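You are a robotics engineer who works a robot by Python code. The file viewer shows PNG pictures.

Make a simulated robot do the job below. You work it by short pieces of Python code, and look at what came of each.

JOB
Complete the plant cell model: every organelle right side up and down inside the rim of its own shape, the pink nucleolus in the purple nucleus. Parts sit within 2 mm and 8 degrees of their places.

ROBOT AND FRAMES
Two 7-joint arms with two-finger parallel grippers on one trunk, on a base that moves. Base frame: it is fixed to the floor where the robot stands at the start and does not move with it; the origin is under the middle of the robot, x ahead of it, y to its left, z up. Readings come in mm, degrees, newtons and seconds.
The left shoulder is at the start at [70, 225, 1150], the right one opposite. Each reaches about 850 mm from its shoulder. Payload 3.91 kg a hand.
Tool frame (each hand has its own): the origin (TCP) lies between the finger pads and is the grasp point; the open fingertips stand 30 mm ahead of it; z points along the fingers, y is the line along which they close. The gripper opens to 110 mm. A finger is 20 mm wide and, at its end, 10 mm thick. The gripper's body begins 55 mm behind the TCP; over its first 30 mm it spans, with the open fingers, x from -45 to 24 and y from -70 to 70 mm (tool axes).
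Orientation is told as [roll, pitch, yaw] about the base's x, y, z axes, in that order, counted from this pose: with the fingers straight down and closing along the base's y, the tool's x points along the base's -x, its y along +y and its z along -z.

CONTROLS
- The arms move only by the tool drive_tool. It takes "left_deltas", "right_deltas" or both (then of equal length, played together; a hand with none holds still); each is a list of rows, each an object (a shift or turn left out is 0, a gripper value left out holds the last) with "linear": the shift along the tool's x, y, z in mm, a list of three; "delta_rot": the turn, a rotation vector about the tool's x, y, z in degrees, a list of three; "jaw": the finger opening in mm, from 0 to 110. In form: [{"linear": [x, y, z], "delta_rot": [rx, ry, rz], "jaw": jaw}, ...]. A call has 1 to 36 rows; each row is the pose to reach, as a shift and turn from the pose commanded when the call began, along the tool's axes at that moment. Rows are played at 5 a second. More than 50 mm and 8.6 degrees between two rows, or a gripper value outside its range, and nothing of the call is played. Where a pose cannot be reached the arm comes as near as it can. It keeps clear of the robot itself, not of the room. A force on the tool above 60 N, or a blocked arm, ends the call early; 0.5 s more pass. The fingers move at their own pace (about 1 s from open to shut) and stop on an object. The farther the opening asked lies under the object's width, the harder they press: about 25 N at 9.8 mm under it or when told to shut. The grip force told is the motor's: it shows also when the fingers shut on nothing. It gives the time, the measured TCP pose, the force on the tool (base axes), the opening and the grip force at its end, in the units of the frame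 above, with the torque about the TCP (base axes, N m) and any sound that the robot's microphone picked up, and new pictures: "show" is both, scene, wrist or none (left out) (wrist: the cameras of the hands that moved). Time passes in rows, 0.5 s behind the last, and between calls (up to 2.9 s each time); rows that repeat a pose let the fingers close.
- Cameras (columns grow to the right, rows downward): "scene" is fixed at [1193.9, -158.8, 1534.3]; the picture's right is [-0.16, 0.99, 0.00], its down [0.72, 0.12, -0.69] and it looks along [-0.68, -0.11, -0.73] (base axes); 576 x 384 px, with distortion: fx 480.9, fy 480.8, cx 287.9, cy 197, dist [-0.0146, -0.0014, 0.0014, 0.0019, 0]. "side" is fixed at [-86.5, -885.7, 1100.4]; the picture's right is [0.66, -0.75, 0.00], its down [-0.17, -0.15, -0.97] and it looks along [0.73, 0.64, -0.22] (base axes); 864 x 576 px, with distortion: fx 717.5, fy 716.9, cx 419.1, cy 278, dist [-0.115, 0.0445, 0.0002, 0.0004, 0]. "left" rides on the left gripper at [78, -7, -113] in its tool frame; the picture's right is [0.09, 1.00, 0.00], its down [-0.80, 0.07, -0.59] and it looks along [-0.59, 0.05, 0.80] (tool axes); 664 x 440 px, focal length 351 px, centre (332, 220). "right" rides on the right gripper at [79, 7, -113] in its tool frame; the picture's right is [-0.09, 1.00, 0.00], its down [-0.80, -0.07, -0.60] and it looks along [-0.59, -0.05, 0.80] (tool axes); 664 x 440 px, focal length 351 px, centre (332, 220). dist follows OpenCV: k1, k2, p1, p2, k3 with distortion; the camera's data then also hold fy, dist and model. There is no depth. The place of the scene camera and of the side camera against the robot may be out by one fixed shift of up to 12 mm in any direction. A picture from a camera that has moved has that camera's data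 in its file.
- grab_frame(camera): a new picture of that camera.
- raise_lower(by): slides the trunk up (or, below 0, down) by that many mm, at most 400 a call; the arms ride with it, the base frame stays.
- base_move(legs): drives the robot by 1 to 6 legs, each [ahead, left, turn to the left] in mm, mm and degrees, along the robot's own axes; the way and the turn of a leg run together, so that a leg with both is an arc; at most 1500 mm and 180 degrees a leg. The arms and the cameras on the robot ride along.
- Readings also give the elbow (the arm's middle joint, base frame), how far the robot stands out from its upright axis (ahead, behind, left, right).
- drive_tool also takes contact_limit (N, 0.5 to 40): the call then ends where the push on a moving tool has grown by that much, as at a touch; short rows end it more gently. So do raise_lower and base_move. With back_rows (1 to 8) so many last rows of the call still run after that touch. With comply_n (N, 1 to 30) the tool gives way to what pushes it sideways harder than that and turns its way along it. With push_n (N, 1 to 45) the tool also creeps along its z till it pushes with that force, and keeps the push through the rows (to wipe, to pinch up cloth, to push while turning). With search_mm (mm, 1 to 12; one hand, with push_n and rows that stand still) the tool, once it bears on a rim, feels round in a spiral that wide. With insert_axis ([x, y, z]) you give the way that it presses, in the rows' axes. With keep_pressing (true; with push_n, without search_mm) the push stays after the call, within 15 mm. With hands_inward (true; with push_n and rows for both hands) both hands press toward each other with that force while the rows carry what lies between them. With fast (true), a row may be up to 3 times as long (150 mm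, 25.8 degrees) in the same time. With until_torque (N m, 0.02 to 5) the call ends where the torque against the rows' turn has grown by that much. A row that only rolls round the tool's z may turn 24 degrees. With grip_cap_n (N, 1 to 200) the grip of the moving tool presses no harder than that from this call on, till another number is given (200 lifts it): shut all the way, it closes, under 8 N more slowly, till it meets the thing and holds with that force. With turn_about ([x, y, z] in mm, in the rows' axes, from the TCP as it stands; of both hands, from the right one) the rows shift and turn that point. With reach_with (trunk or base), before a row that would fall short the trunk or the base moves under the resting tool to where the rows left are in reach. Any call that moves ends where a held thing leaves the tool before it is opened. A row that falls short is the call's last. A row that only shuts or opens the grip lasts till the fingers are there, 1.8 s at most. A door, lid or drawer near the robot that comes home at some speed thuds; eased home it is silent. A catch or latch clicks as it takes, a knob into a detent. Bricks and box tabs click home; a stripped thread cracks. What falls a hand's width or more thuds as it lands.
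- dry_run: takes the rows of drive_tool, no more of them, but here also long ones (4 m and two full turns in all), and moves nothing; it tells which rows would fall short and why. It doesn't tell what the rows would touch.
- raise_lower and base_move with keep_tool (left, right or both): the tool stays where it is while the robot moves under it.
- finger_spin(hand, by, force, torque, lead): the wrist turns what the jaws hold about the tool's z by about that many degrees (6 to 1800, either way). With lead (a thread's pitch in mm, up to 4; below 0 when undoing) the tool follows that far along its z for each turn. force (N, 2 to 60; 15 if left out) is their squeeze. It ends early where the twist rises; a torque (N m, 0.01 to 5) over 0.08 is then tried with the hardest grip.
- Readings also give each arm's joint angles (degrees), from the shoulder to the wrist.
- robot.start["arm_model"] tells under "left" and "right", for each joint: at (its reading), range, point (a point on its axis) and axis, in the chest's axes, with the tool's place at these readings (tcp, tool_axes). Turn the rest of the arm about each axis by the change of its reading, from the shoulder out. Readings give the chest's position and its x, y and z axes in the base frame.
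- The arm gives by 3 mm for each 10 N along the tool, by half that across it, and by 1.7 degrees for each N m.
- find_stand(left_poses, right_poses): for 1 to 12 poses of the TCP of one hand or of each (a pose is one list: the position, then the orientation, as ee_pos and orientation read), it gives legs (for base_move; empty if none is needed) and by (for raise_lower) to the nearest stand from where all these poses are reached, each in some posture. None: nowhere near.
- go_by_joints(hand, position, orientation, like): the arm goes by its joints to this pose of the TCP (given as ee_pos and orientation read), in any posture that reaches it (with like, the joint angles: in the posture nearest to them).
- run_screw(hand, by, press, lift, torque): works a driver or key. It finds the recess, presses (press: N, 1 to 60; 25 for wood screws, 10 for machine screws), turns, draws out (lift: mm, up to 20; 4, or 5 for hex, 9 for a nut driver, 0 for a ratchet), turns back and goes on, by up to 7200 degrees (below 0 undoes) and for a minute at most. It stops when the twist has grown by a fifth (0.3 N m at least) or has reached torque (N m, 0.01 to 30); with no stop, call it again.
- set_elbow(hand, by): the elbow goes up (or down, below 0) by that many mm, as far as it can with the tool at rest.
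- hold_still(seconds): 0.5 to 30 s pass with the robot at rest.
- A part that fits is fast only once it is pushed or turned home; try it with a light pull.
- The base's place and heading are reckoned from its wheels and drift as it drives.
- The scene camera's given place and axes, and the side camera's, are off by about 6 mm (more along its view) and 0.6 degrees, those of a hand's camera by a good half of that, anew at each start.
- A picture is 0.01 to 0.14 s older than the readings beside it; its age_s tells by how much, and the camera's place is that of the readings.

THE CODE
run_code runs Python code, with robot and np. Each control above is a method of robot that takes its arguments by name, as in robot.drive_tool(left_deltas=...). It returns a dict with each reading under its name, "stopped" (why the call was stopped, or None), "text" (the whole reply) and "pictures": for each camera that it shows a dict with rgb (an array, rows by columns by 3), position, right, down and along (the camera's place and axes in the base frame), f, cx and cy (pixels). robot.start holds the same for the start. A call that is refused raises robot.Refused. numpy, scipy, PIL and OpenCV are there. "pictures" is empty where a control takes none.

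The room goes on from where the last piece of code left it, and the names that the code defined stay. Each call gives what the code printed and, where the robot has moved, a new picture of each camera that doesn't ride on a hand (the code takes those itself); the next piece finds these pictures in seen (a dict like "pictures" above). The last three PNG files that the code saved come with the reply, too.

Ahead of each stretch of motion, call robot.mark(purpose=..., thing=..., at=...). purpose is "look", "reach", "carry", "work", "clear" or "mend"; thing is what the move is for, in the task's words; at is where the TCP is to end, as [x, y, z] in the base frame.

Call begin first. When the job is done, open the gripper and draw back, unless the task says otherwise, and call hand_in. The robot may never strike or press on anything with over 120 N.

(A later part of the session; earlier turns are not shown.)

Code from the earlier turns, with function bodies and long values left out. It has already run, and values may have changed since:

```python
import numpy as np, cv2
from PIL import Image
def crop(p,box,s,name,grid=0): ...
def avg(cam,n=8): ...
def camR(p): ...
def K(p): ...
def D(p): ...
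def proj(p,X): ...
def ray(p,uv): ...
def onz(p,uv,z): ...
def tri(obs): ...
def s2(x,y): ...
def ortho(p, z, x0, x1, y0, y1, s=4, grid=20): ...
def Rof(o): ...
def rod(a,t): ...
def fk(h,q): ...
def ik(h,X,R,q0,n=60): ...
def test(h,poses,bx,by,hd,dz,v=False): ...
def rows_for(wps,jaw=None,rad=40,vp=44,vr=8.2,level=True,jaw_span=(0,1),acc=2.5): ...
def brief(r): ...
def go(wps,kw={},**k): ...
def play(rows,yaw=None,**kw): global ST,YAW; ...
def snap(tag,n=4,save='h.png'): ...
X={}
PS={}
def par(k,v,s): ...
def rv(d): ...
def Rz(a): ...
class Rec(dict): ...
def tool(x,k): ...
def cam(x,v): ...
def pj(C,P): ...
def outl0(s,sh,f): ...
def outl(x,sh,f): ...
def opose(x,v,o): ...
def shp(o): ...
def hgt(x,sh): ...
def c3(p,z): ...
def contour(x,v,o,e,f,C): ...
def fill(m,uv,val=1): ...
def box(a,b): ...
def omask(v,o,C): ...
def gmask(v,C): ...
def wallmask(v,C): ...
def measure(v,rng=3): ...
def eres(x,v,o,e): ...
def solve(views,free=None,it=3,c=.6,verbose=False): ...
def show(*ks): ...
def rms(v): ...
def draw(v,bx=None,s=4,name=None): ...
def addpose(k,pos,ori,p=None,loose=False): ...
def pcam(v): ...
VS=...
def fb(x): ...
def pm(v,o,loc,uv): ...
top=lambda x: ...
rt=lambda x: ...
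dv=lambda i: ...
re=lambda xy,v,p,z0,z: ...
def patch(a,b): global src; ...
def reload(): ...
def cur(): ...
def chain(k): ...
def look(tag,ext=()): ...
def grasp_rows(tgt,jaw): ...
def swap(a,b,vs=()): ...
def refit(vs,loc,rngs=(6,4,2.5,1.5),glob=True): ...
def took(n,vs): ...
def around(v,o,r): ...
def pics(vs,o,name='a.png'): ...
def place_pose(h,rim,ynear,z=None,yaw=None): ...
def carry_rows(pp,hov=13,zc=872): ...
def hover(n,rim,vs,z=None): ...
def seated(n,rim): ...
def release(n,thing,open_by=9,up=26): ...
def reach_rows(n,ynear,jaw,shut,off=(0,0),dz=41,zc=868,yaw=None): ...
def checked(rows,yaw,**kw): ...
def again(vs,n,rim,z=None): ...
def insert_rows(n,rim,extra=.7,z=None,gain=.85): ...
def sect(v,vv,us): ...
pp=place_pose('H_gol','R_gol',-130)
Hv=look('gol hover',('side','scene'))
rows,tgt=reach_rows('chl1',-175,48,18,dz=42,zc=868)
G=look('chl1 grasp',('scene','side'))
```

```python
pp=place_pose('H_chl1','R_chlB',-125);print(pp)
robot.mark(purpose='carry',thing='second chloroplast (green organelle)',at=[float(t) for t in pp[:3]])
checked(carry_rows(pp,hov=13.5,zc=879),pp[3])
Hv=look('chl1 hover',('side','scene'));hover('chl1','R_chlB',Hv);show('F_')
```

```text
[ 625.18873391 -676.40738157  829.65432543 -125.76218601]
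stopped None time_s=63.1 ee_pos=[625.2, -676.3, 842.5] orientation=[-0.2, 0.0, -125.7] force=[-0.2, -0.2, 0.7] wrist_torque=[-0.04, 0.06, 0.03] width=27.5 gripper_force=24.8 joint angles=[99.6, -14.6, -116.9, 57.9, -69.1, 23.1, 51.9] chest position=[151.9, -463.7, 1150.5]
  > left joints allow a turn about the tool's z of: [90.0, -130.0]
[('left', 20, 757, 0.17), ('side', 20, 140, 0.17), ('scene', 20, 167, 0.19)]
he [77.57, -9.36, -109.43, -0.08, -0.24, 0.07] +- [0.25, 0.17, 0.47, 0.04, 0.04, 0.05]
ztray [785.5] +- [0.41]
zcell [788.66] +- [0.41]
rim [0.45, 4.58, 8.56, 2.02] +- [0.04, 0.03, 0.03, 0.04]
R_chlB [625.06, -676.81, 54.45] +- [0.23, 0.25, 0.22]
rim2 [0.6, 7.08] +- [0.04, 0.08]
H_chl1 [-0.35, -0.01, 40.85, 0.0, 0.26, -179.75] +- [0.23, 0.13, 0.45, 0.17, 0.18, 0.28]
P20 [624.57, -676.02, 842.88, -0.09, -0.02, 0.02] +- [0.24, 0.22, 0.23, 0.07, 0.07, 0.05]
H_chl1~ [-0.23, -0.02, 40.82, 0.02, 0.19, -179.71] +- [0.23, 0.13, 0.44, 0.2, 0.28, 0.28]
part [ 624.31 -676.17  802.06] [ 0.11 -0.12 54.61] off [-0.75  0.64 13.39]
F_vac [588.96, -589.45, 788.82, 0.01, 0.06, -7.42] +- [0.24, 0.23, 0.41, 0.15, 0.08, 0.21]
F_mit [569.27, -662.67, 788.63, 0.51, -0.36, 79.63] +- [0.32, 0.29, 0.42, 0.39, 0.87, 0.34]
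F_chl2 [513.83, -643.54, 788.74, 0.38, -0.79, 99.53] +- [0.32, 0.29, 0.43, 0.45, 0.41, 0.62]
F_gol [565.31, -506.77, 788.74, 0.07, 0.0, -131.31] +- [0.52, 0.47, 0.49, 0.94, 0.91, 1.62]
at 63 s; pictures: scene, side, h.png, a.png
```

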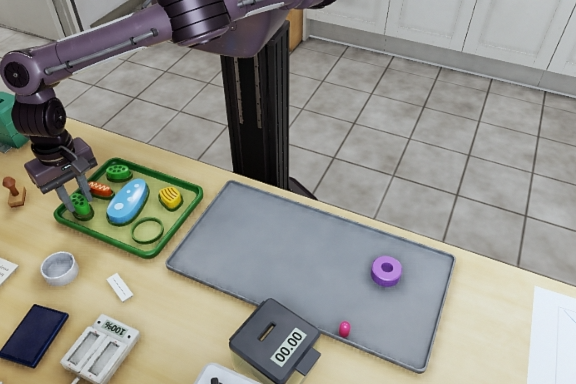

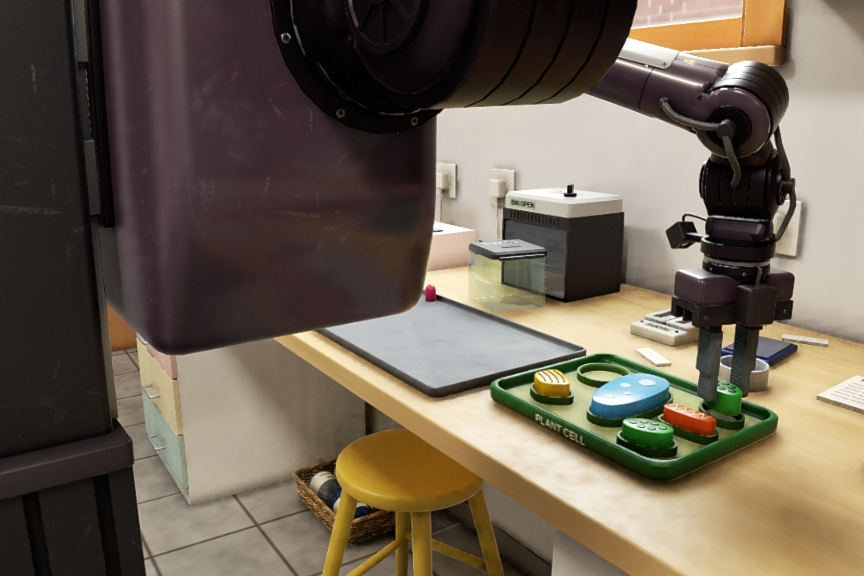

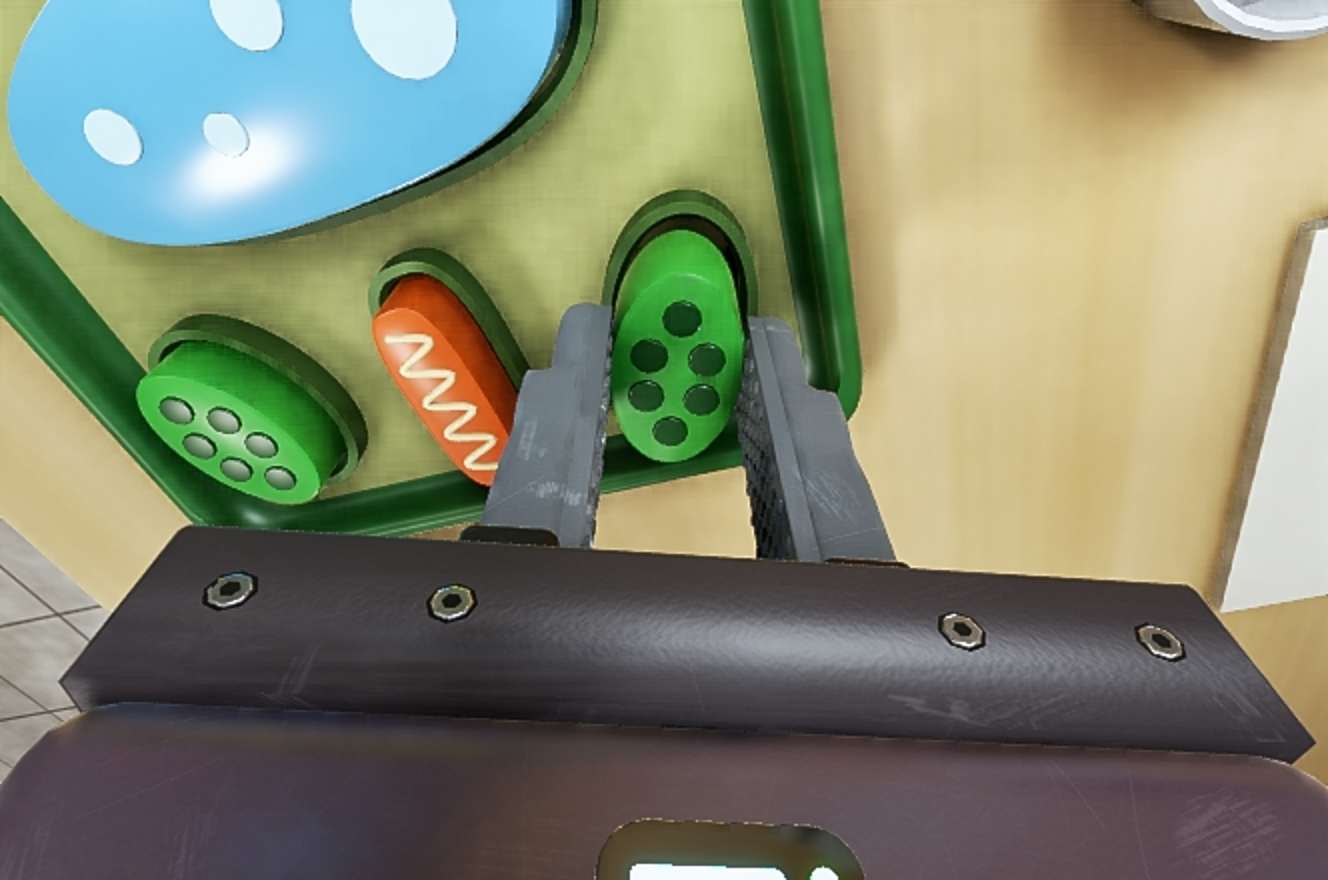

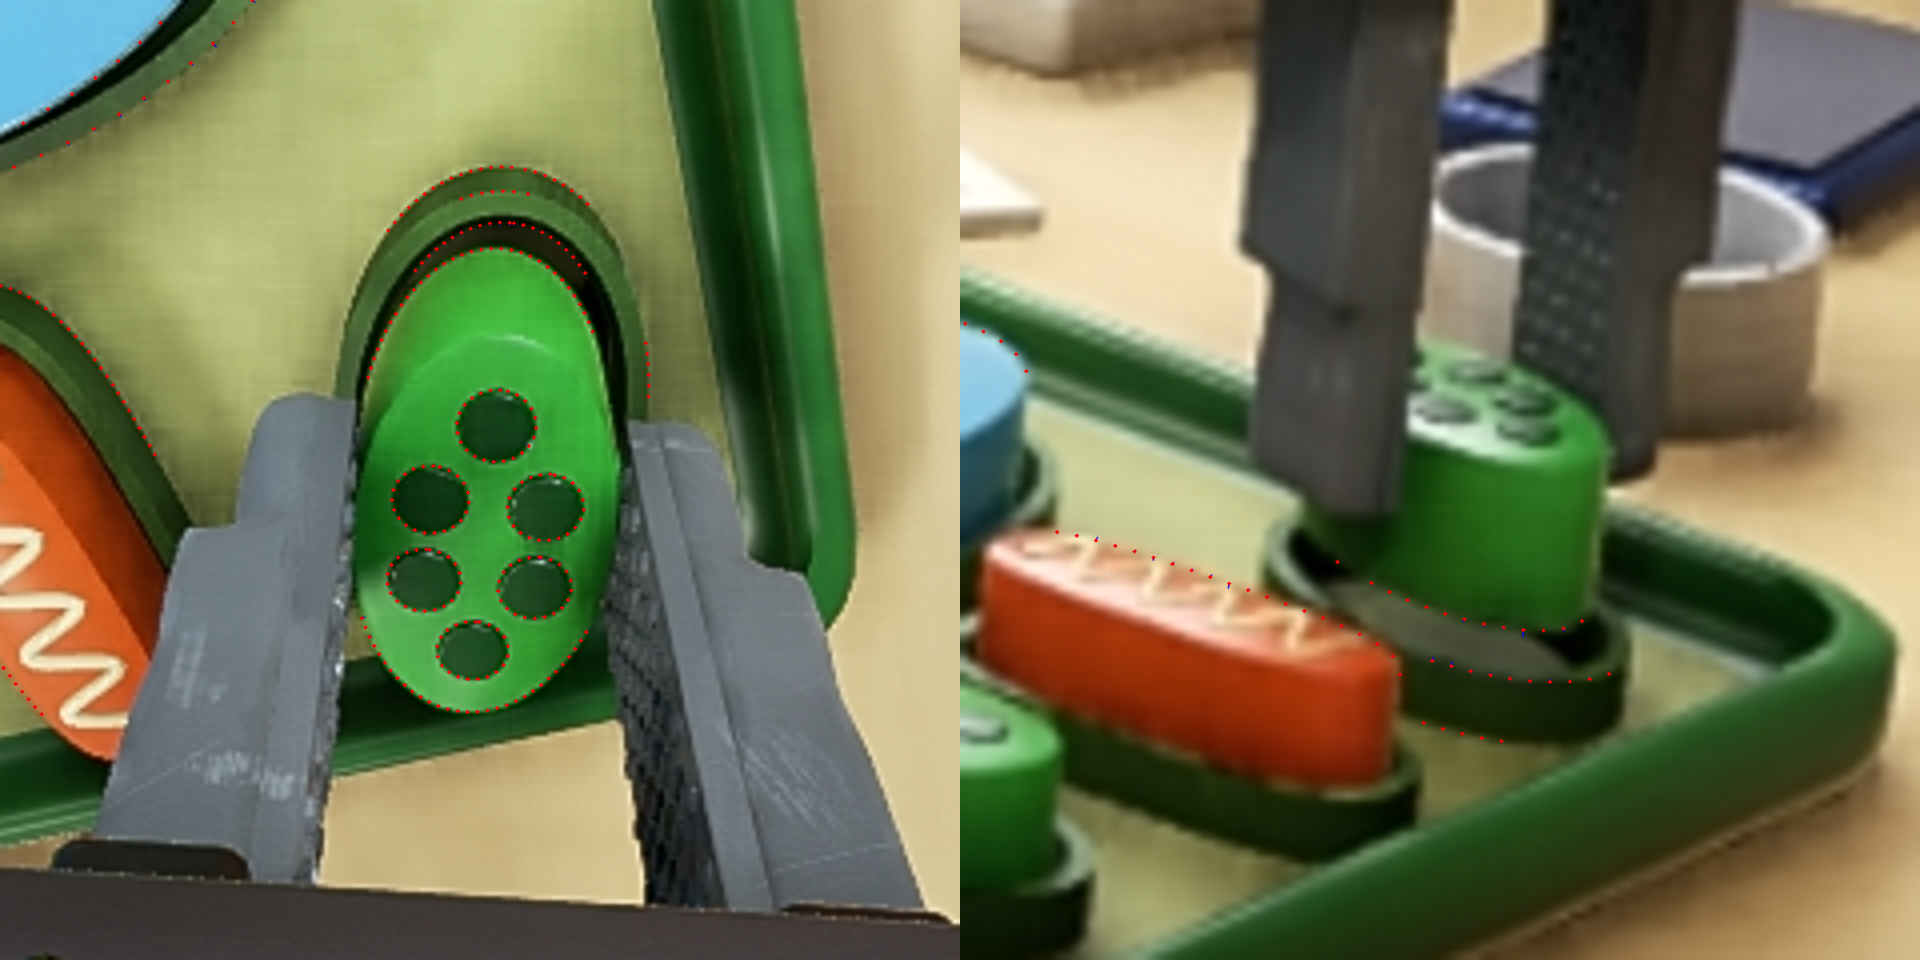

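```python
play(insert_rows('chl1','R_chlB',gain=.9,extra=.9),contact_limit=6);Iv=seated('chl1','R_chlB')
```

```text
target [ 625.22 -676.64  829.49 -125.84] down 14.290252145556929
stopped None time_s=64.4 ee_pos=[625.1, -677.2, 829.7] orientation=[0.0, 0.2, -126.0] force=[-0.3, 1.8, 4.0] wrist_torque=[-0.01, 0.13, -0.01] width=27.5 gripper_force=24.8 joint angles=[98.0, -15.4, -118.0, 56.6, -68.3, 22.5, 51.3] chest position=[151.5, -463.5, 1150.6]
  > left joints allow a turn about the tool's z of: [80.0, -130.0]
[('left', 21, 657, 0.19), ('side', 21, 102, 0.15)]
H_chl1~ [-0.23, -0.02, 40.82, 0.02, 0.19, -179.71] +- [0.23, 0.13, 0.44, 0.2, 0.28, 0.28]
P21 [624.61, -676.42, 829.61, -0.07, 0.08, 0.02] +- [0.06, 0.04, 0.11, 0.04, 0.04, 0.02]
H_chl1~~ [-0.39, -0.0, 40.9, 0.08, -0.07, -179.7] +- [0.37, 0.11, 0.42, 0.25, 0.37, 0.2]
part [ 624.4  -676.67  788.71] [-6.000e-02 -3.000e-02  5.432e+01] off [-0.66  0.14  0.04]
at 64 s; pictures: scene, side, h.png, a.png
```

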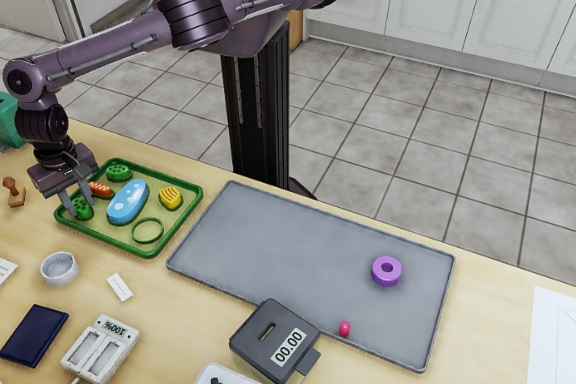

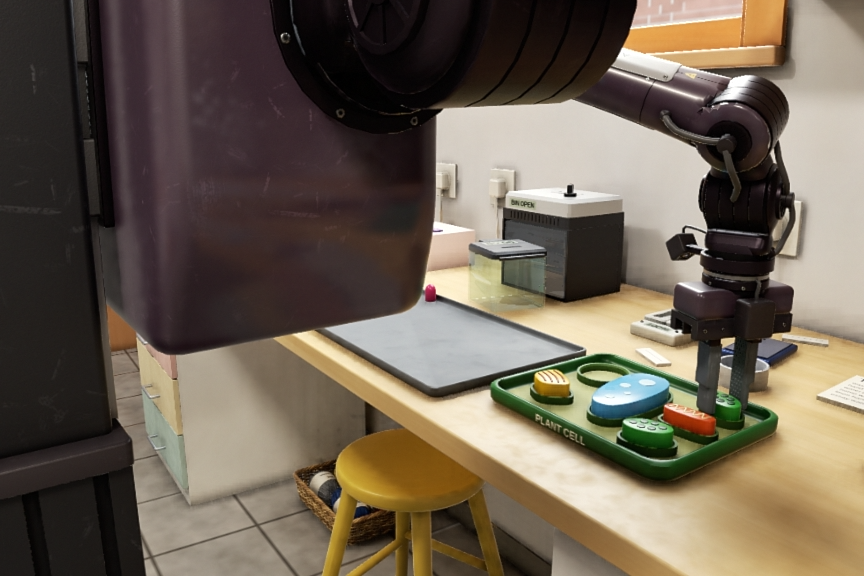

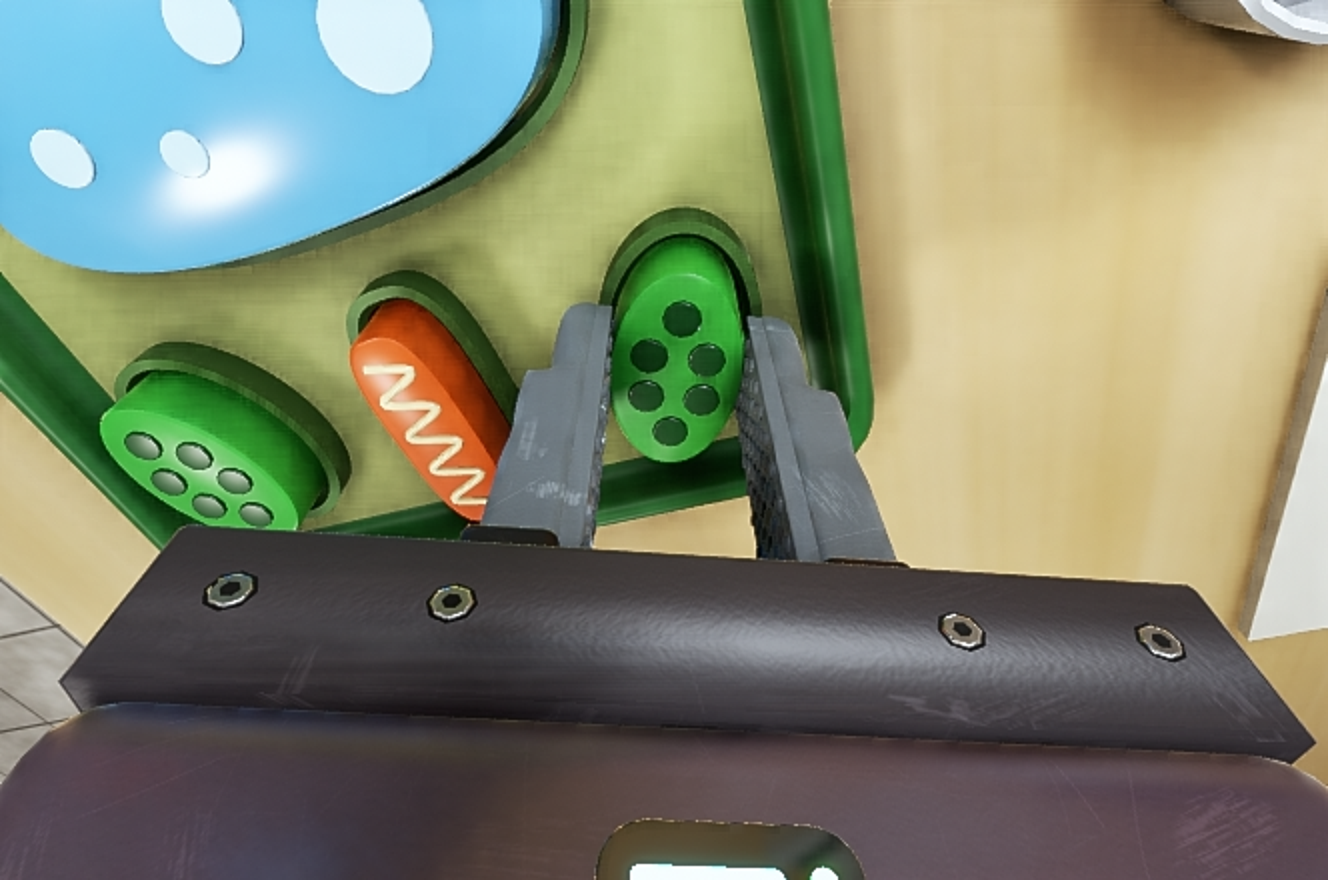

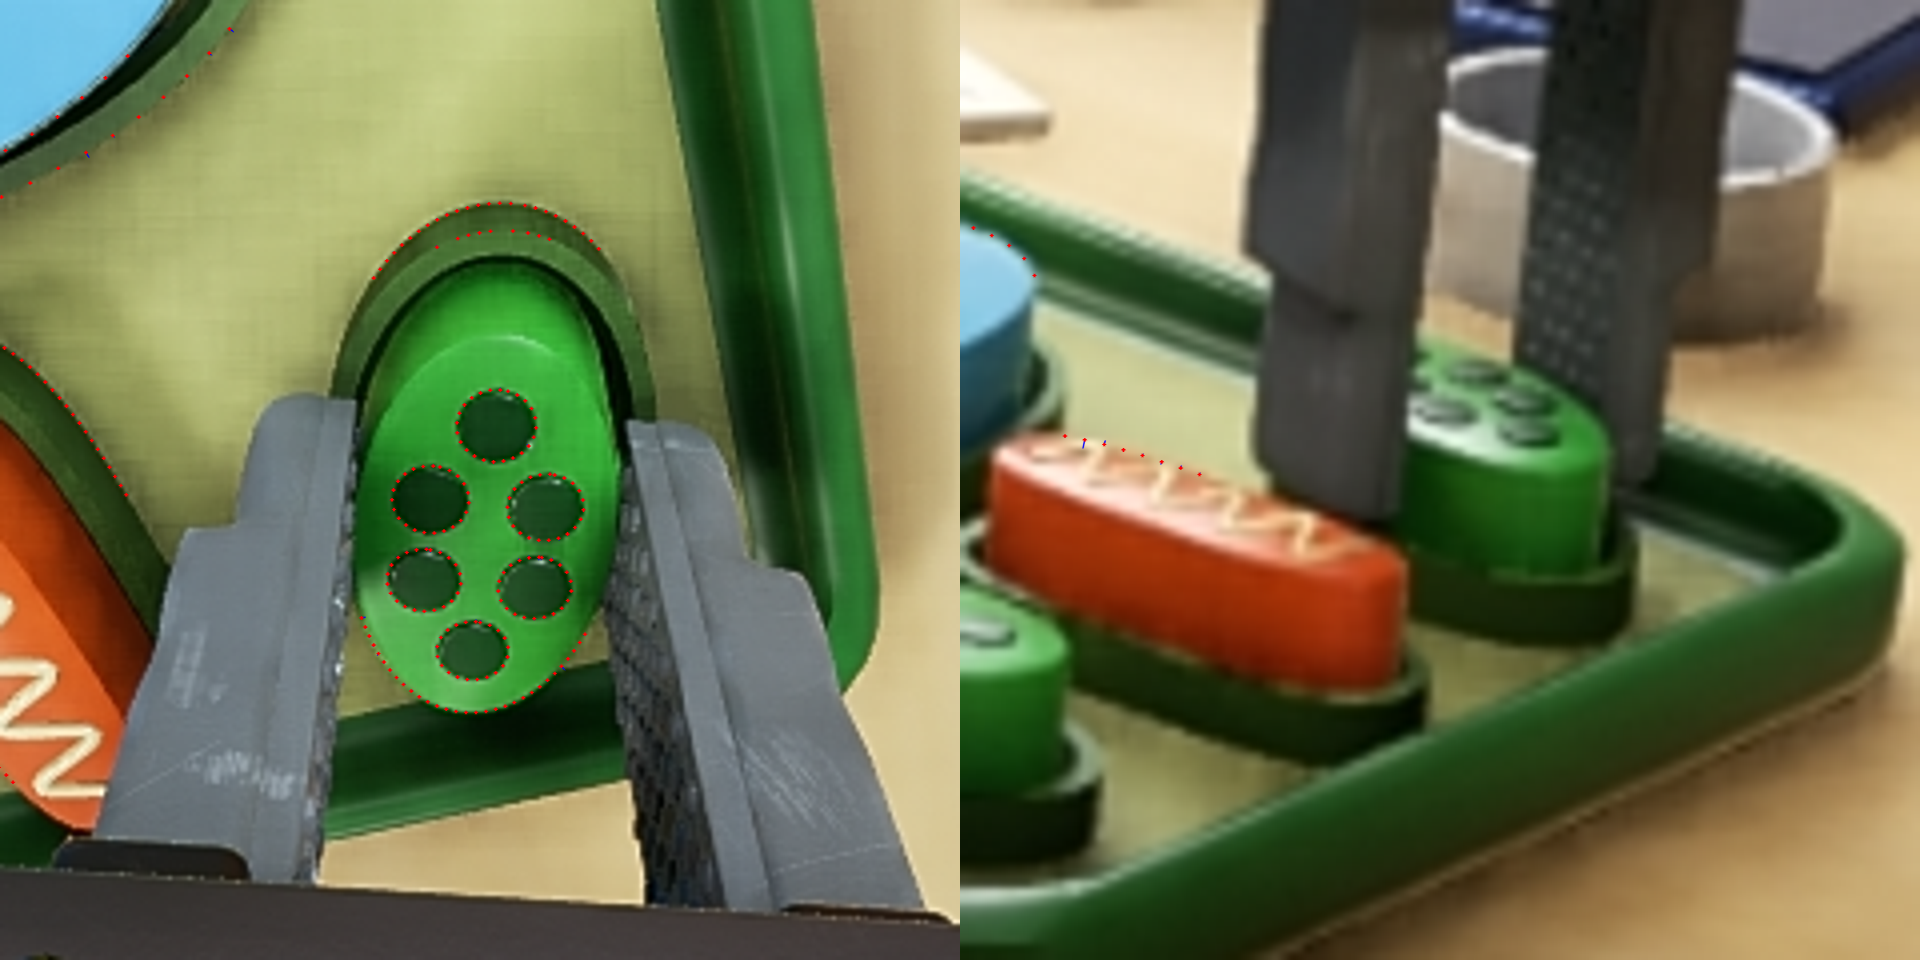

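```python
release('chl1','second chloroplast (green organelle)',open_by=7)
rows,tgt=reach_rows('nuc',0,74,42,dz=42,zc=868,yaw=-106)
robot.mark(purpose='reach',thing='purple nucleus',at=[float(t) for t in tgt[:3]])
checked(rows,tgt[3])
G=look('nuc grasp',('scene','side'));took('nuc',G);pics(G,'H_nuc');show('F_','Snuc','Dnuc','h','dh')
```

```text
stopped None time_s=66.7 ee_pos=[623.5, -677.5, 852.6] orientation=[-0.1, 0.3, -126.0] force=[0.2, 0.1, 0.6] wrist_torque=[-0.03, 0.01, 0.03] width=34.4 gripper_force=0.0 joint angles=[100.7, -14.8, -116.1, 58.0, -70.5, 23.5, 51.3] chest position=[151.8, -464.0, 1150.5]
  > left joints allow a turn about the tool's z of: [90.0, -130.0]
[ 676.8  -62.8  827.5 -106. ] 19
stopped None time_s=72.0 ee_pos=[677.9, -61.6, 826.2] orientation=[-0.1, -0.2, -106.1] force=[0.5, 0.0, -0.6] wrist_torque=[0.0, 0.02, -0.04] width=52.9 gripper_force=25.2 joint angles=[115.4, 77.0, -132.0, 87.6, -73.1, 6.4, 6.2] chest position=[150.6, -461.3, 1148.3]
  > left joints allow a turn about the tool's z of: [180.0, -160.0]
[('left', 23, 188, 0.38), ('scene', 23, 125, 0.2), ('side', 23, 121, 0.17)]
he [77.58, -9.38, -109.46, -0.09, -0.24, 0.07] +- [0.25, 0.16, 0.45, 0.03, 0.04, 0.05]
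ztray [785.55] +- [0.38]
zcell [788.73] +- [0.38]
T_nuc [676.95, -62.72, 0.0] +- [0.37, 0.34, 0.0]
P23 [677.19, -61.75, 826.42, -0.12, -0.01, -0.08] +- [0.42, 0.43, 0.37, 0.1, 0.09, 0.09]
H_nuc [-1.51, 0.01, 40.85, 0.07, 0.51, 106.09] +- [0.23, 0.13, 0.49, 0.2, 0.2, 0.0]
he [77.58, -9.38, -109.46, -0.09, -0.24, 0.07] +- [0.25, 0.16, 0.45, 0.03, 0.04, 0.05]
h [22.8] +- [0.3]
hnol [28.06] +- [0.27]
dhvac [0.23] +- [0.26]
dhmit [0.11] +- [0.26]
dhchl [0.03] +- [0.25]
dhgol [0.3] +- [0.27]
dhnuc [-0.6] +- [0.27]
Snuc [27.03] +- [0.04]
Dnuc0 [-0.09, -0.24, 10.81] +- [0.08, 0.08, 0.06]
F_vac [589.01, -589.48, 788.84, 0.01, 0.03, -7.44] +- [0.23, 0.22, 0.39, 0.14, 0.07, 0.21]
F_mit [569.32, -662.66, 788.7, 0.37, -0.37, 79.59] +- [0.31, 0.27, 0.39, 0.34, 0.84, 0.3]
F_chl2 [513.92, -643.49, 788.77, 0.39, -0.85, 99.44] +- [0.29, 0.26, 0.4, 0.36, 0.33, 0.51]
F_gol [565.36, -506.77, 788.77, 0.16, -0.03, -131.53] +- [0.46, 0.4, 0.44, 0.9, 0.85, 1.45]
F_chl1 [624.05, -676.82, 788.4, -0.02, 0.12, 54.63] +- [0.76, 0.57, 0.53, 0.96, 0.98, 1.79]
at 72 s; pictures: scene, side, h.png, a.png
```

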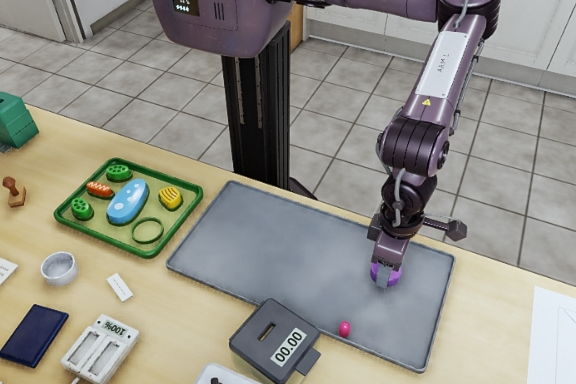

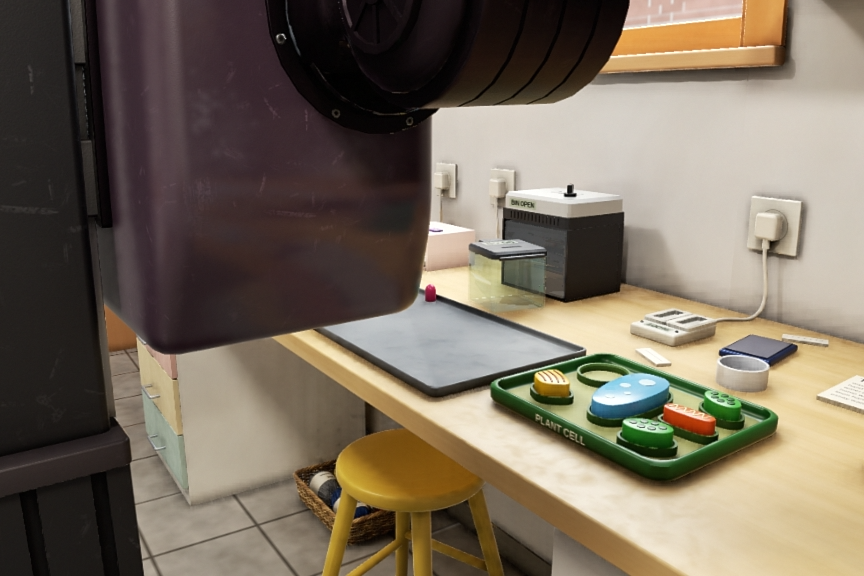

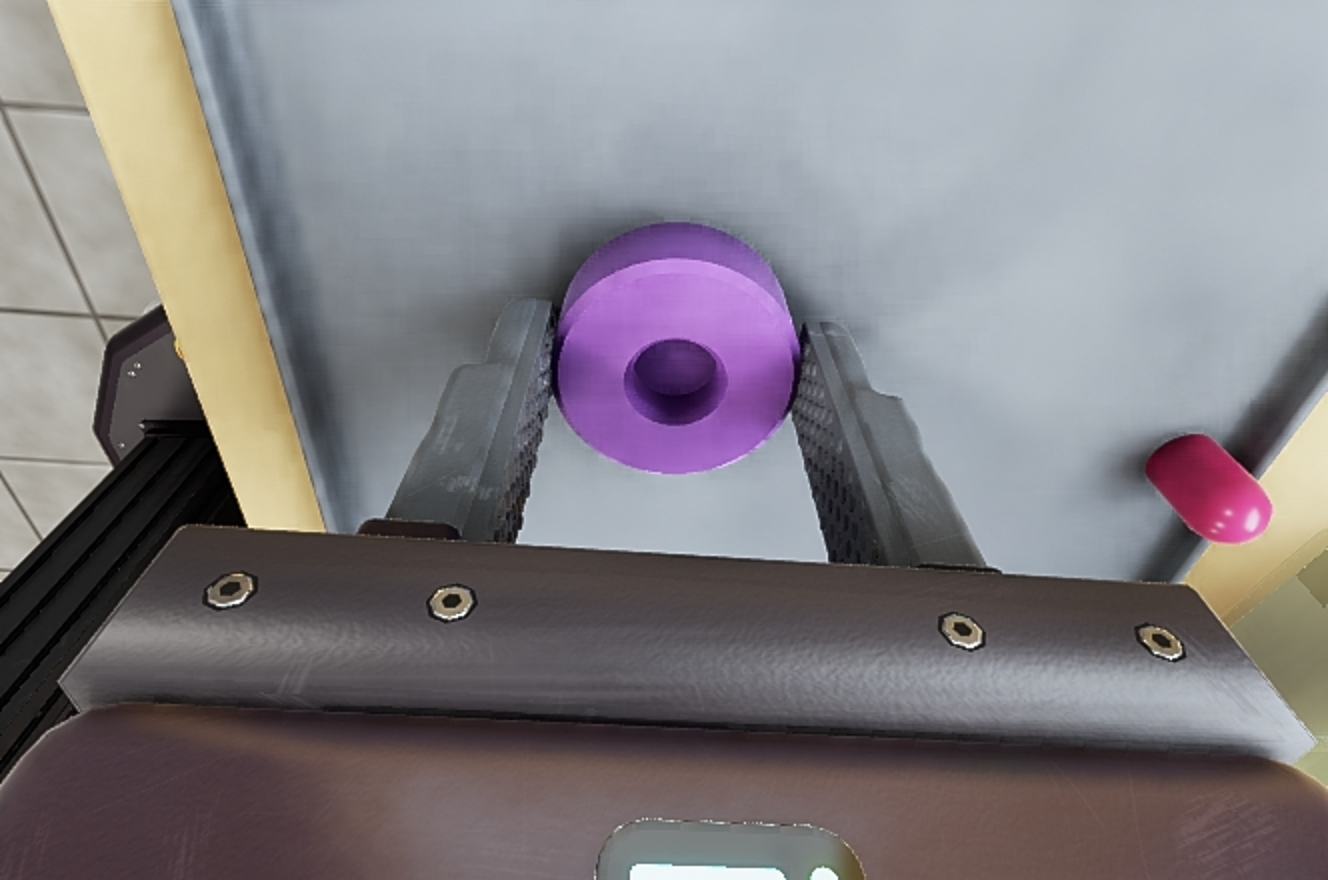

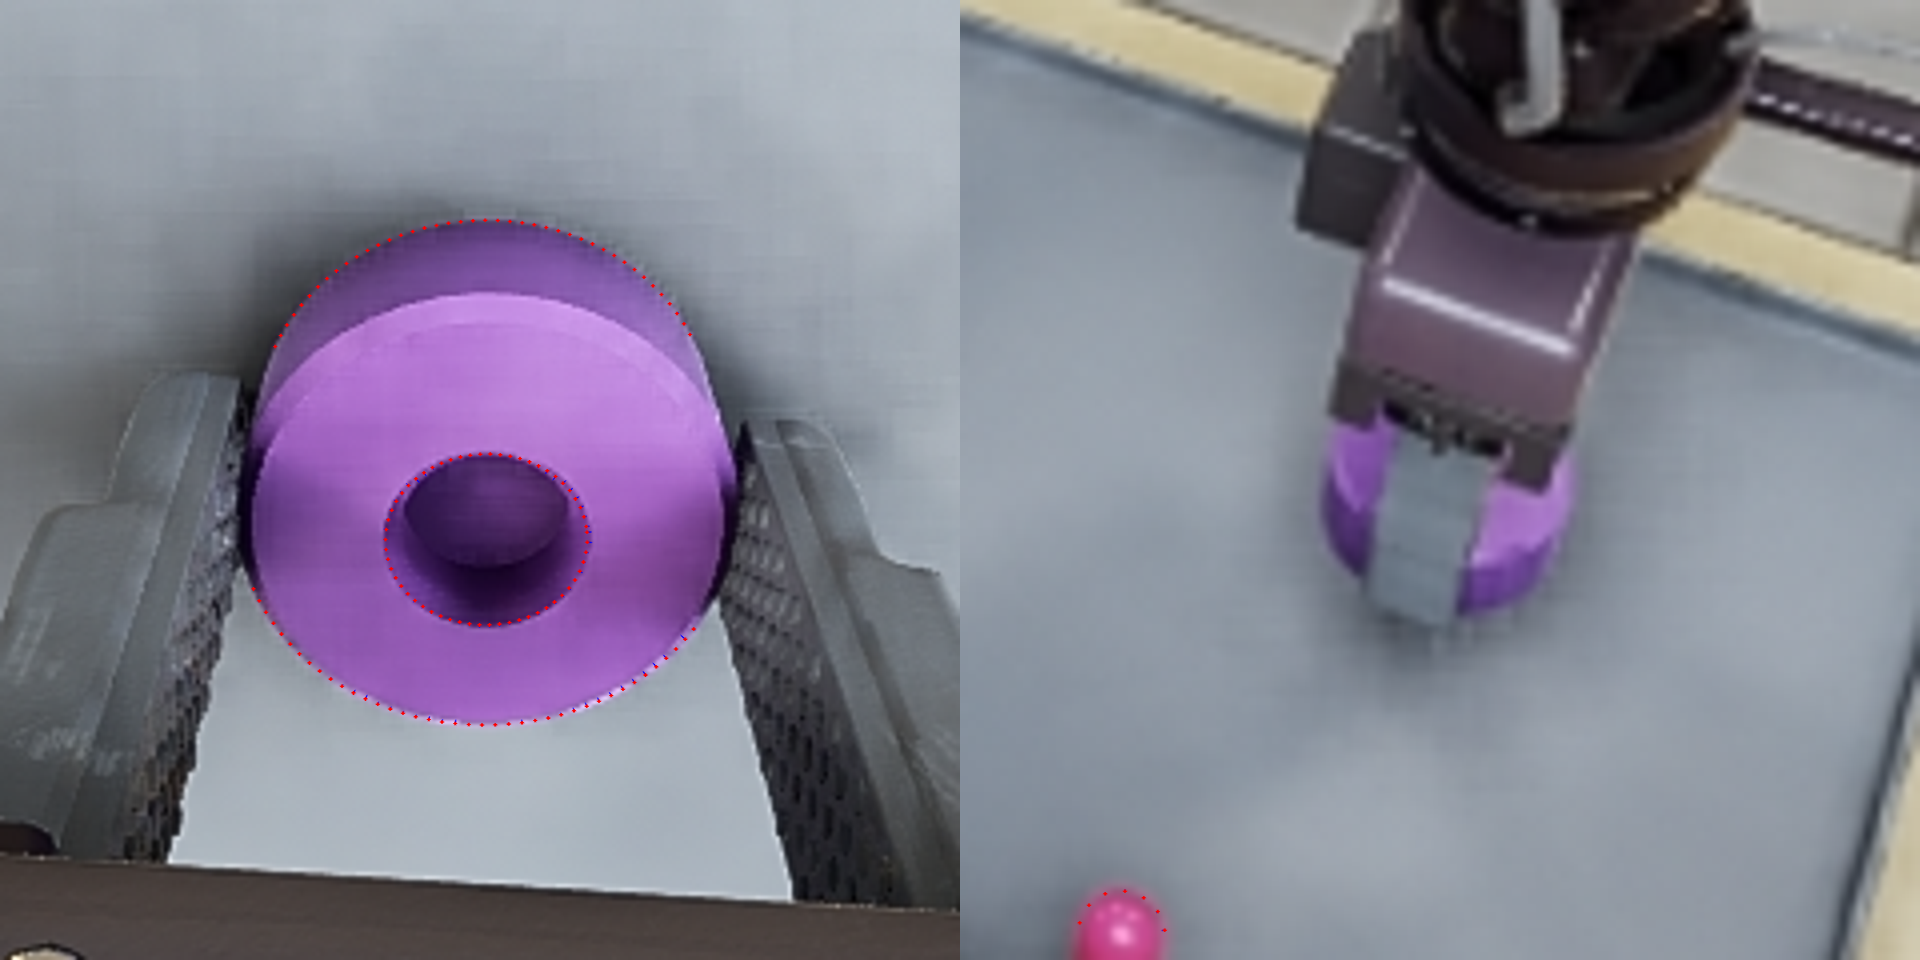

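```python
patch("            Q=c3(p-r*n","            if sh=='nuc' and e=='t': r=x['bevn'][0]\n            Q=c3(p-r*n");reload();par('bevn',3,1.5)
PS['Dnuc0'][:2]=.05
for v in VS:
    if 'T_nuc' in v['objs']: measure(v,1.3)
refit(G,['H_nuc'],rngs=(2.5,1.5));show('H_nuc','bev','Snuc','Dnuc','dhnuc','Snol','T_nol','hnol')
v=G[0];t,R=opose(X,v,'H_nuc')
for d in (10,11,12,13,14,15):
    q=(onz(pcam(v),[(337.5,197),(321.5,188),(354,188.5)],t[2]+hgt(X,'nuc')-d)-t);print(d,np.hypot(q[:,0],q[:,1]).round(2))
a=v['rgb'].astype(float);crop(np.clip(a*1.7,0,255).astype(np.uint8),(305,160,375,220),14,'b.png',5)
Image.fromarray(draw(v,(560,205,650,285),10)).save('c.png')
```

```text
[('left', 23, 188, 0.26), ('scene', 23, 124, 0.2), ('side', 23, 122, 0.18)]
hnol [28.02] +- [0.27]
bev [2.36, 0.71] +- [0.09, 0.29]
dhnuc [-0.21] +- [0.28]
Snuc [27.03] +- [0.04]
Snol [8.85] +- [0.11]
T_nol [804.45, -128.32, 0.0] +- [0.41, 0.38, 0.0]
Dnuc0 [-0.04, 0.0, 10.82] +- [0.04, 0.04, 0.05]
H_nuc [-1.44, -0.03, 40.57, 0.06, 0.4, 106.09] +- [0.23, 0.13, 0.49, 0.19, 0.2, 0.0]
bevn [3.74] +- [0.27]
10 [9.48 8.36 9.24]
11 [10.14  8.74  9.64]
12 [10.79  9.15 10.06]
13 [11.45  9.58 10.51]
14 [12.11 10.03 10.97]
15 [12.76 10.5  11.44]
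at 72 s; pictures: b.png, c.png
```

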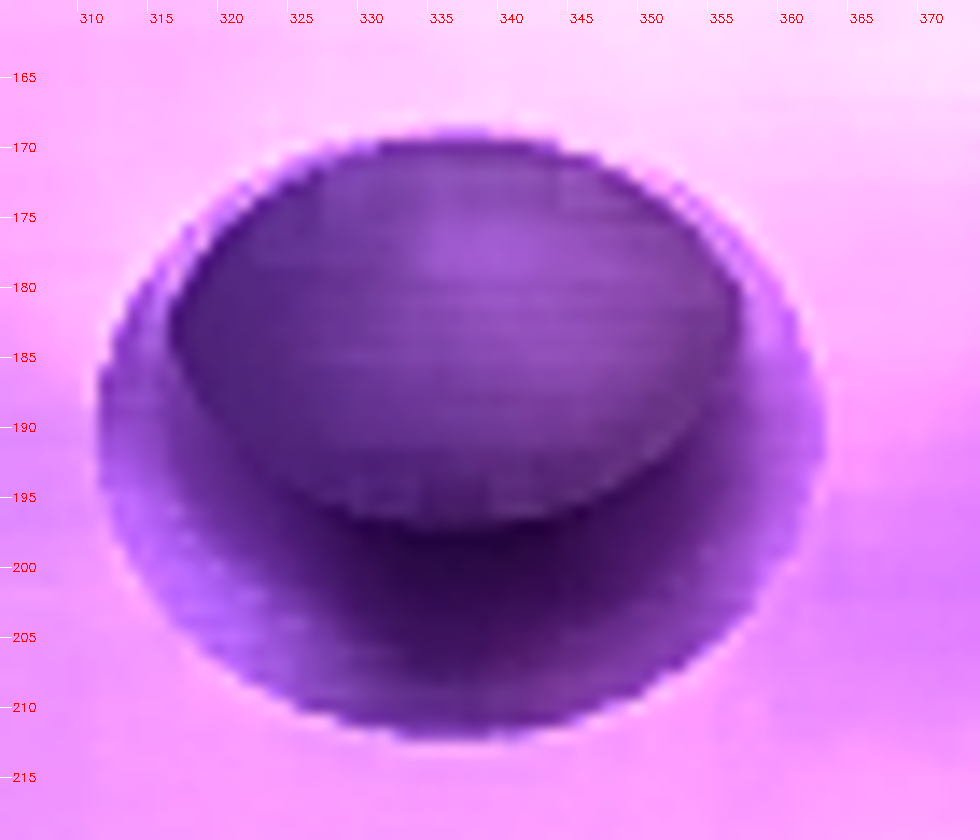

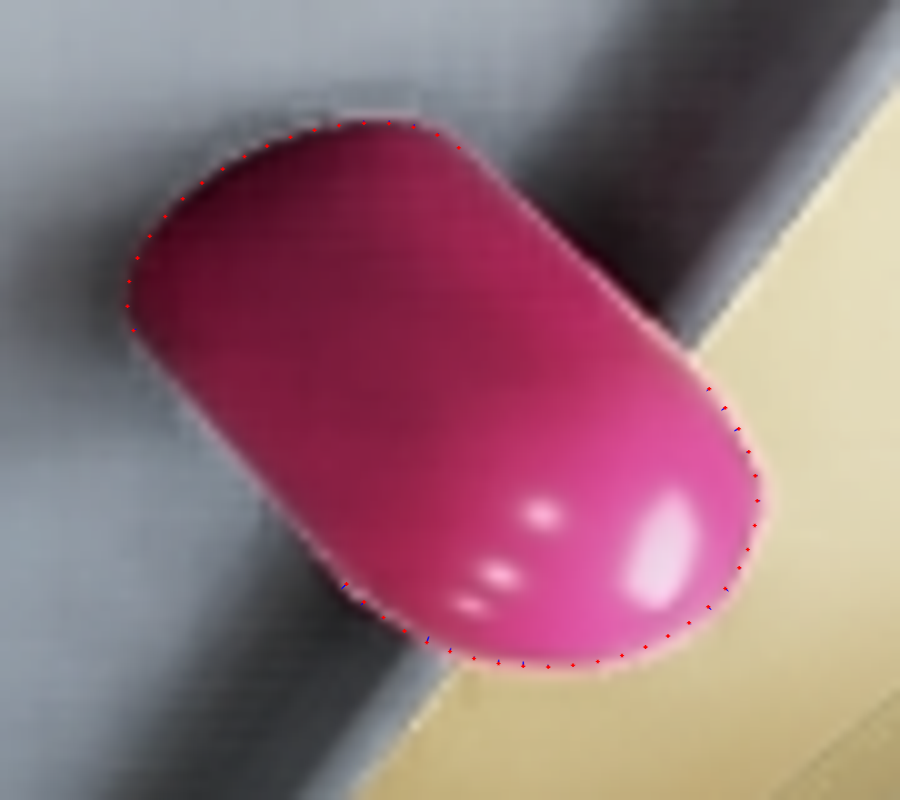

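```python
pp=place_pose('H_nuc','R_nuc',0,yaw=-106);print(pp)
robot.mark(purpose='carry',thing='purple nucleus',at=[float(t) for t in pp[:3]])
checked(carry_rows(pp,hov=13.5,zc=874),pp[3])
Hv=look('nuc hover',('side','scene'));hover('nuc','R_nuc',Hv);show('F_')
```

```text
[ 652.66532784 -526.4509738   829.30982258 -106.        ]
stopped None time_s=75.3 ee_pos=[653.5, -527.7, 842.3] orientation=[0.0, -0.2, -106.0] force=[0.7, -0.1, -0.4] wrist_torque=[-0.04, 0.03, 0.04] width=52.9 gripper_force=24.6 joint angles=[101.0, 14.6, -113.5, 85.0, -69.9, 12.2, 67.2] chest position=[153.5, -461.8, 1150.6]
  > left joints allow a turn about the tool's z of: [260.0, -110.0]
[('left', 24, 345, 0.15), ('side', 24, 122, 0.26), ('scene', 24, 35, 0.37)]
he [77.56, -9.38, -109.48, -0.1, -0.24, 0.09] +- [0.24, 0.16, 0.44, 0.03, 0.04, 0.05]
ztray [785.56] +- [0.38]
zcell [788.73] +- [0.38]
rim [0.45, 4.58, 8.57, 2.02] +- [0.03, 0.03, 0.03, 0.03]
R_nuc [652.2, -527.82, 0.0] +- [0.19, 0.2, 0.0]
rim2 [0.6, 7.08] +- [0.04, 0.08]
H_nuc [-1.28, -0.04, 40.16, -0.01, 0.52, 106.09] +- [0.22, 0.13, 0.45, 0.18, 0.19, 0.0]
P24 [654.79, -527.42, 843.47, -0.02, -0.05, -0.03] +- [0.2, 0.2, 0.25, 0.09, 0.08, 0.05]
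H_nuc~ [-1.27, 0.0, 39.98, -0.04, 0.14, 106.09] +- [0.22, 0.13, 0.45, 0.21, 0.34, 0.0]
part [ 654.43 -528.79  803.49] [-0.06  0.01  0.06] off [ 2.24 -0.97 14.76]
F_vac [588.97, -589.46, 788.82, 0.03, 0.04, -7.45] +- [0.23, 0.21, 0.38, 0.14, 0.07, 0.2]
F_mit [569.31, -662.64, 788.7, 0.29, -0.5, 79.55] +- [0.3, 0.26, 0.39, 0.33, 0.83, 0.29]
F_chl2 [513.83, -643.47, 788.8, 0.32, -0.75, 99.41] +- [0.28, 0.26, 0.39, 0.35, 0.33, 0.49]
F_gol [565.6, -506.66, 788.71, 0.03, -0.02, -131.02] +- [0.27, 0.27, 0.42, 0.66, 0.76, 1.0]
F_chl1 [623.87, -676.82, 788.26, -0.05, 0.24, 55.18] +- [0.75, 0.5, 0.49, 0.92, 0.97, 1.66]
at 75 s; pictures: scene, side, h.png, a.png
```

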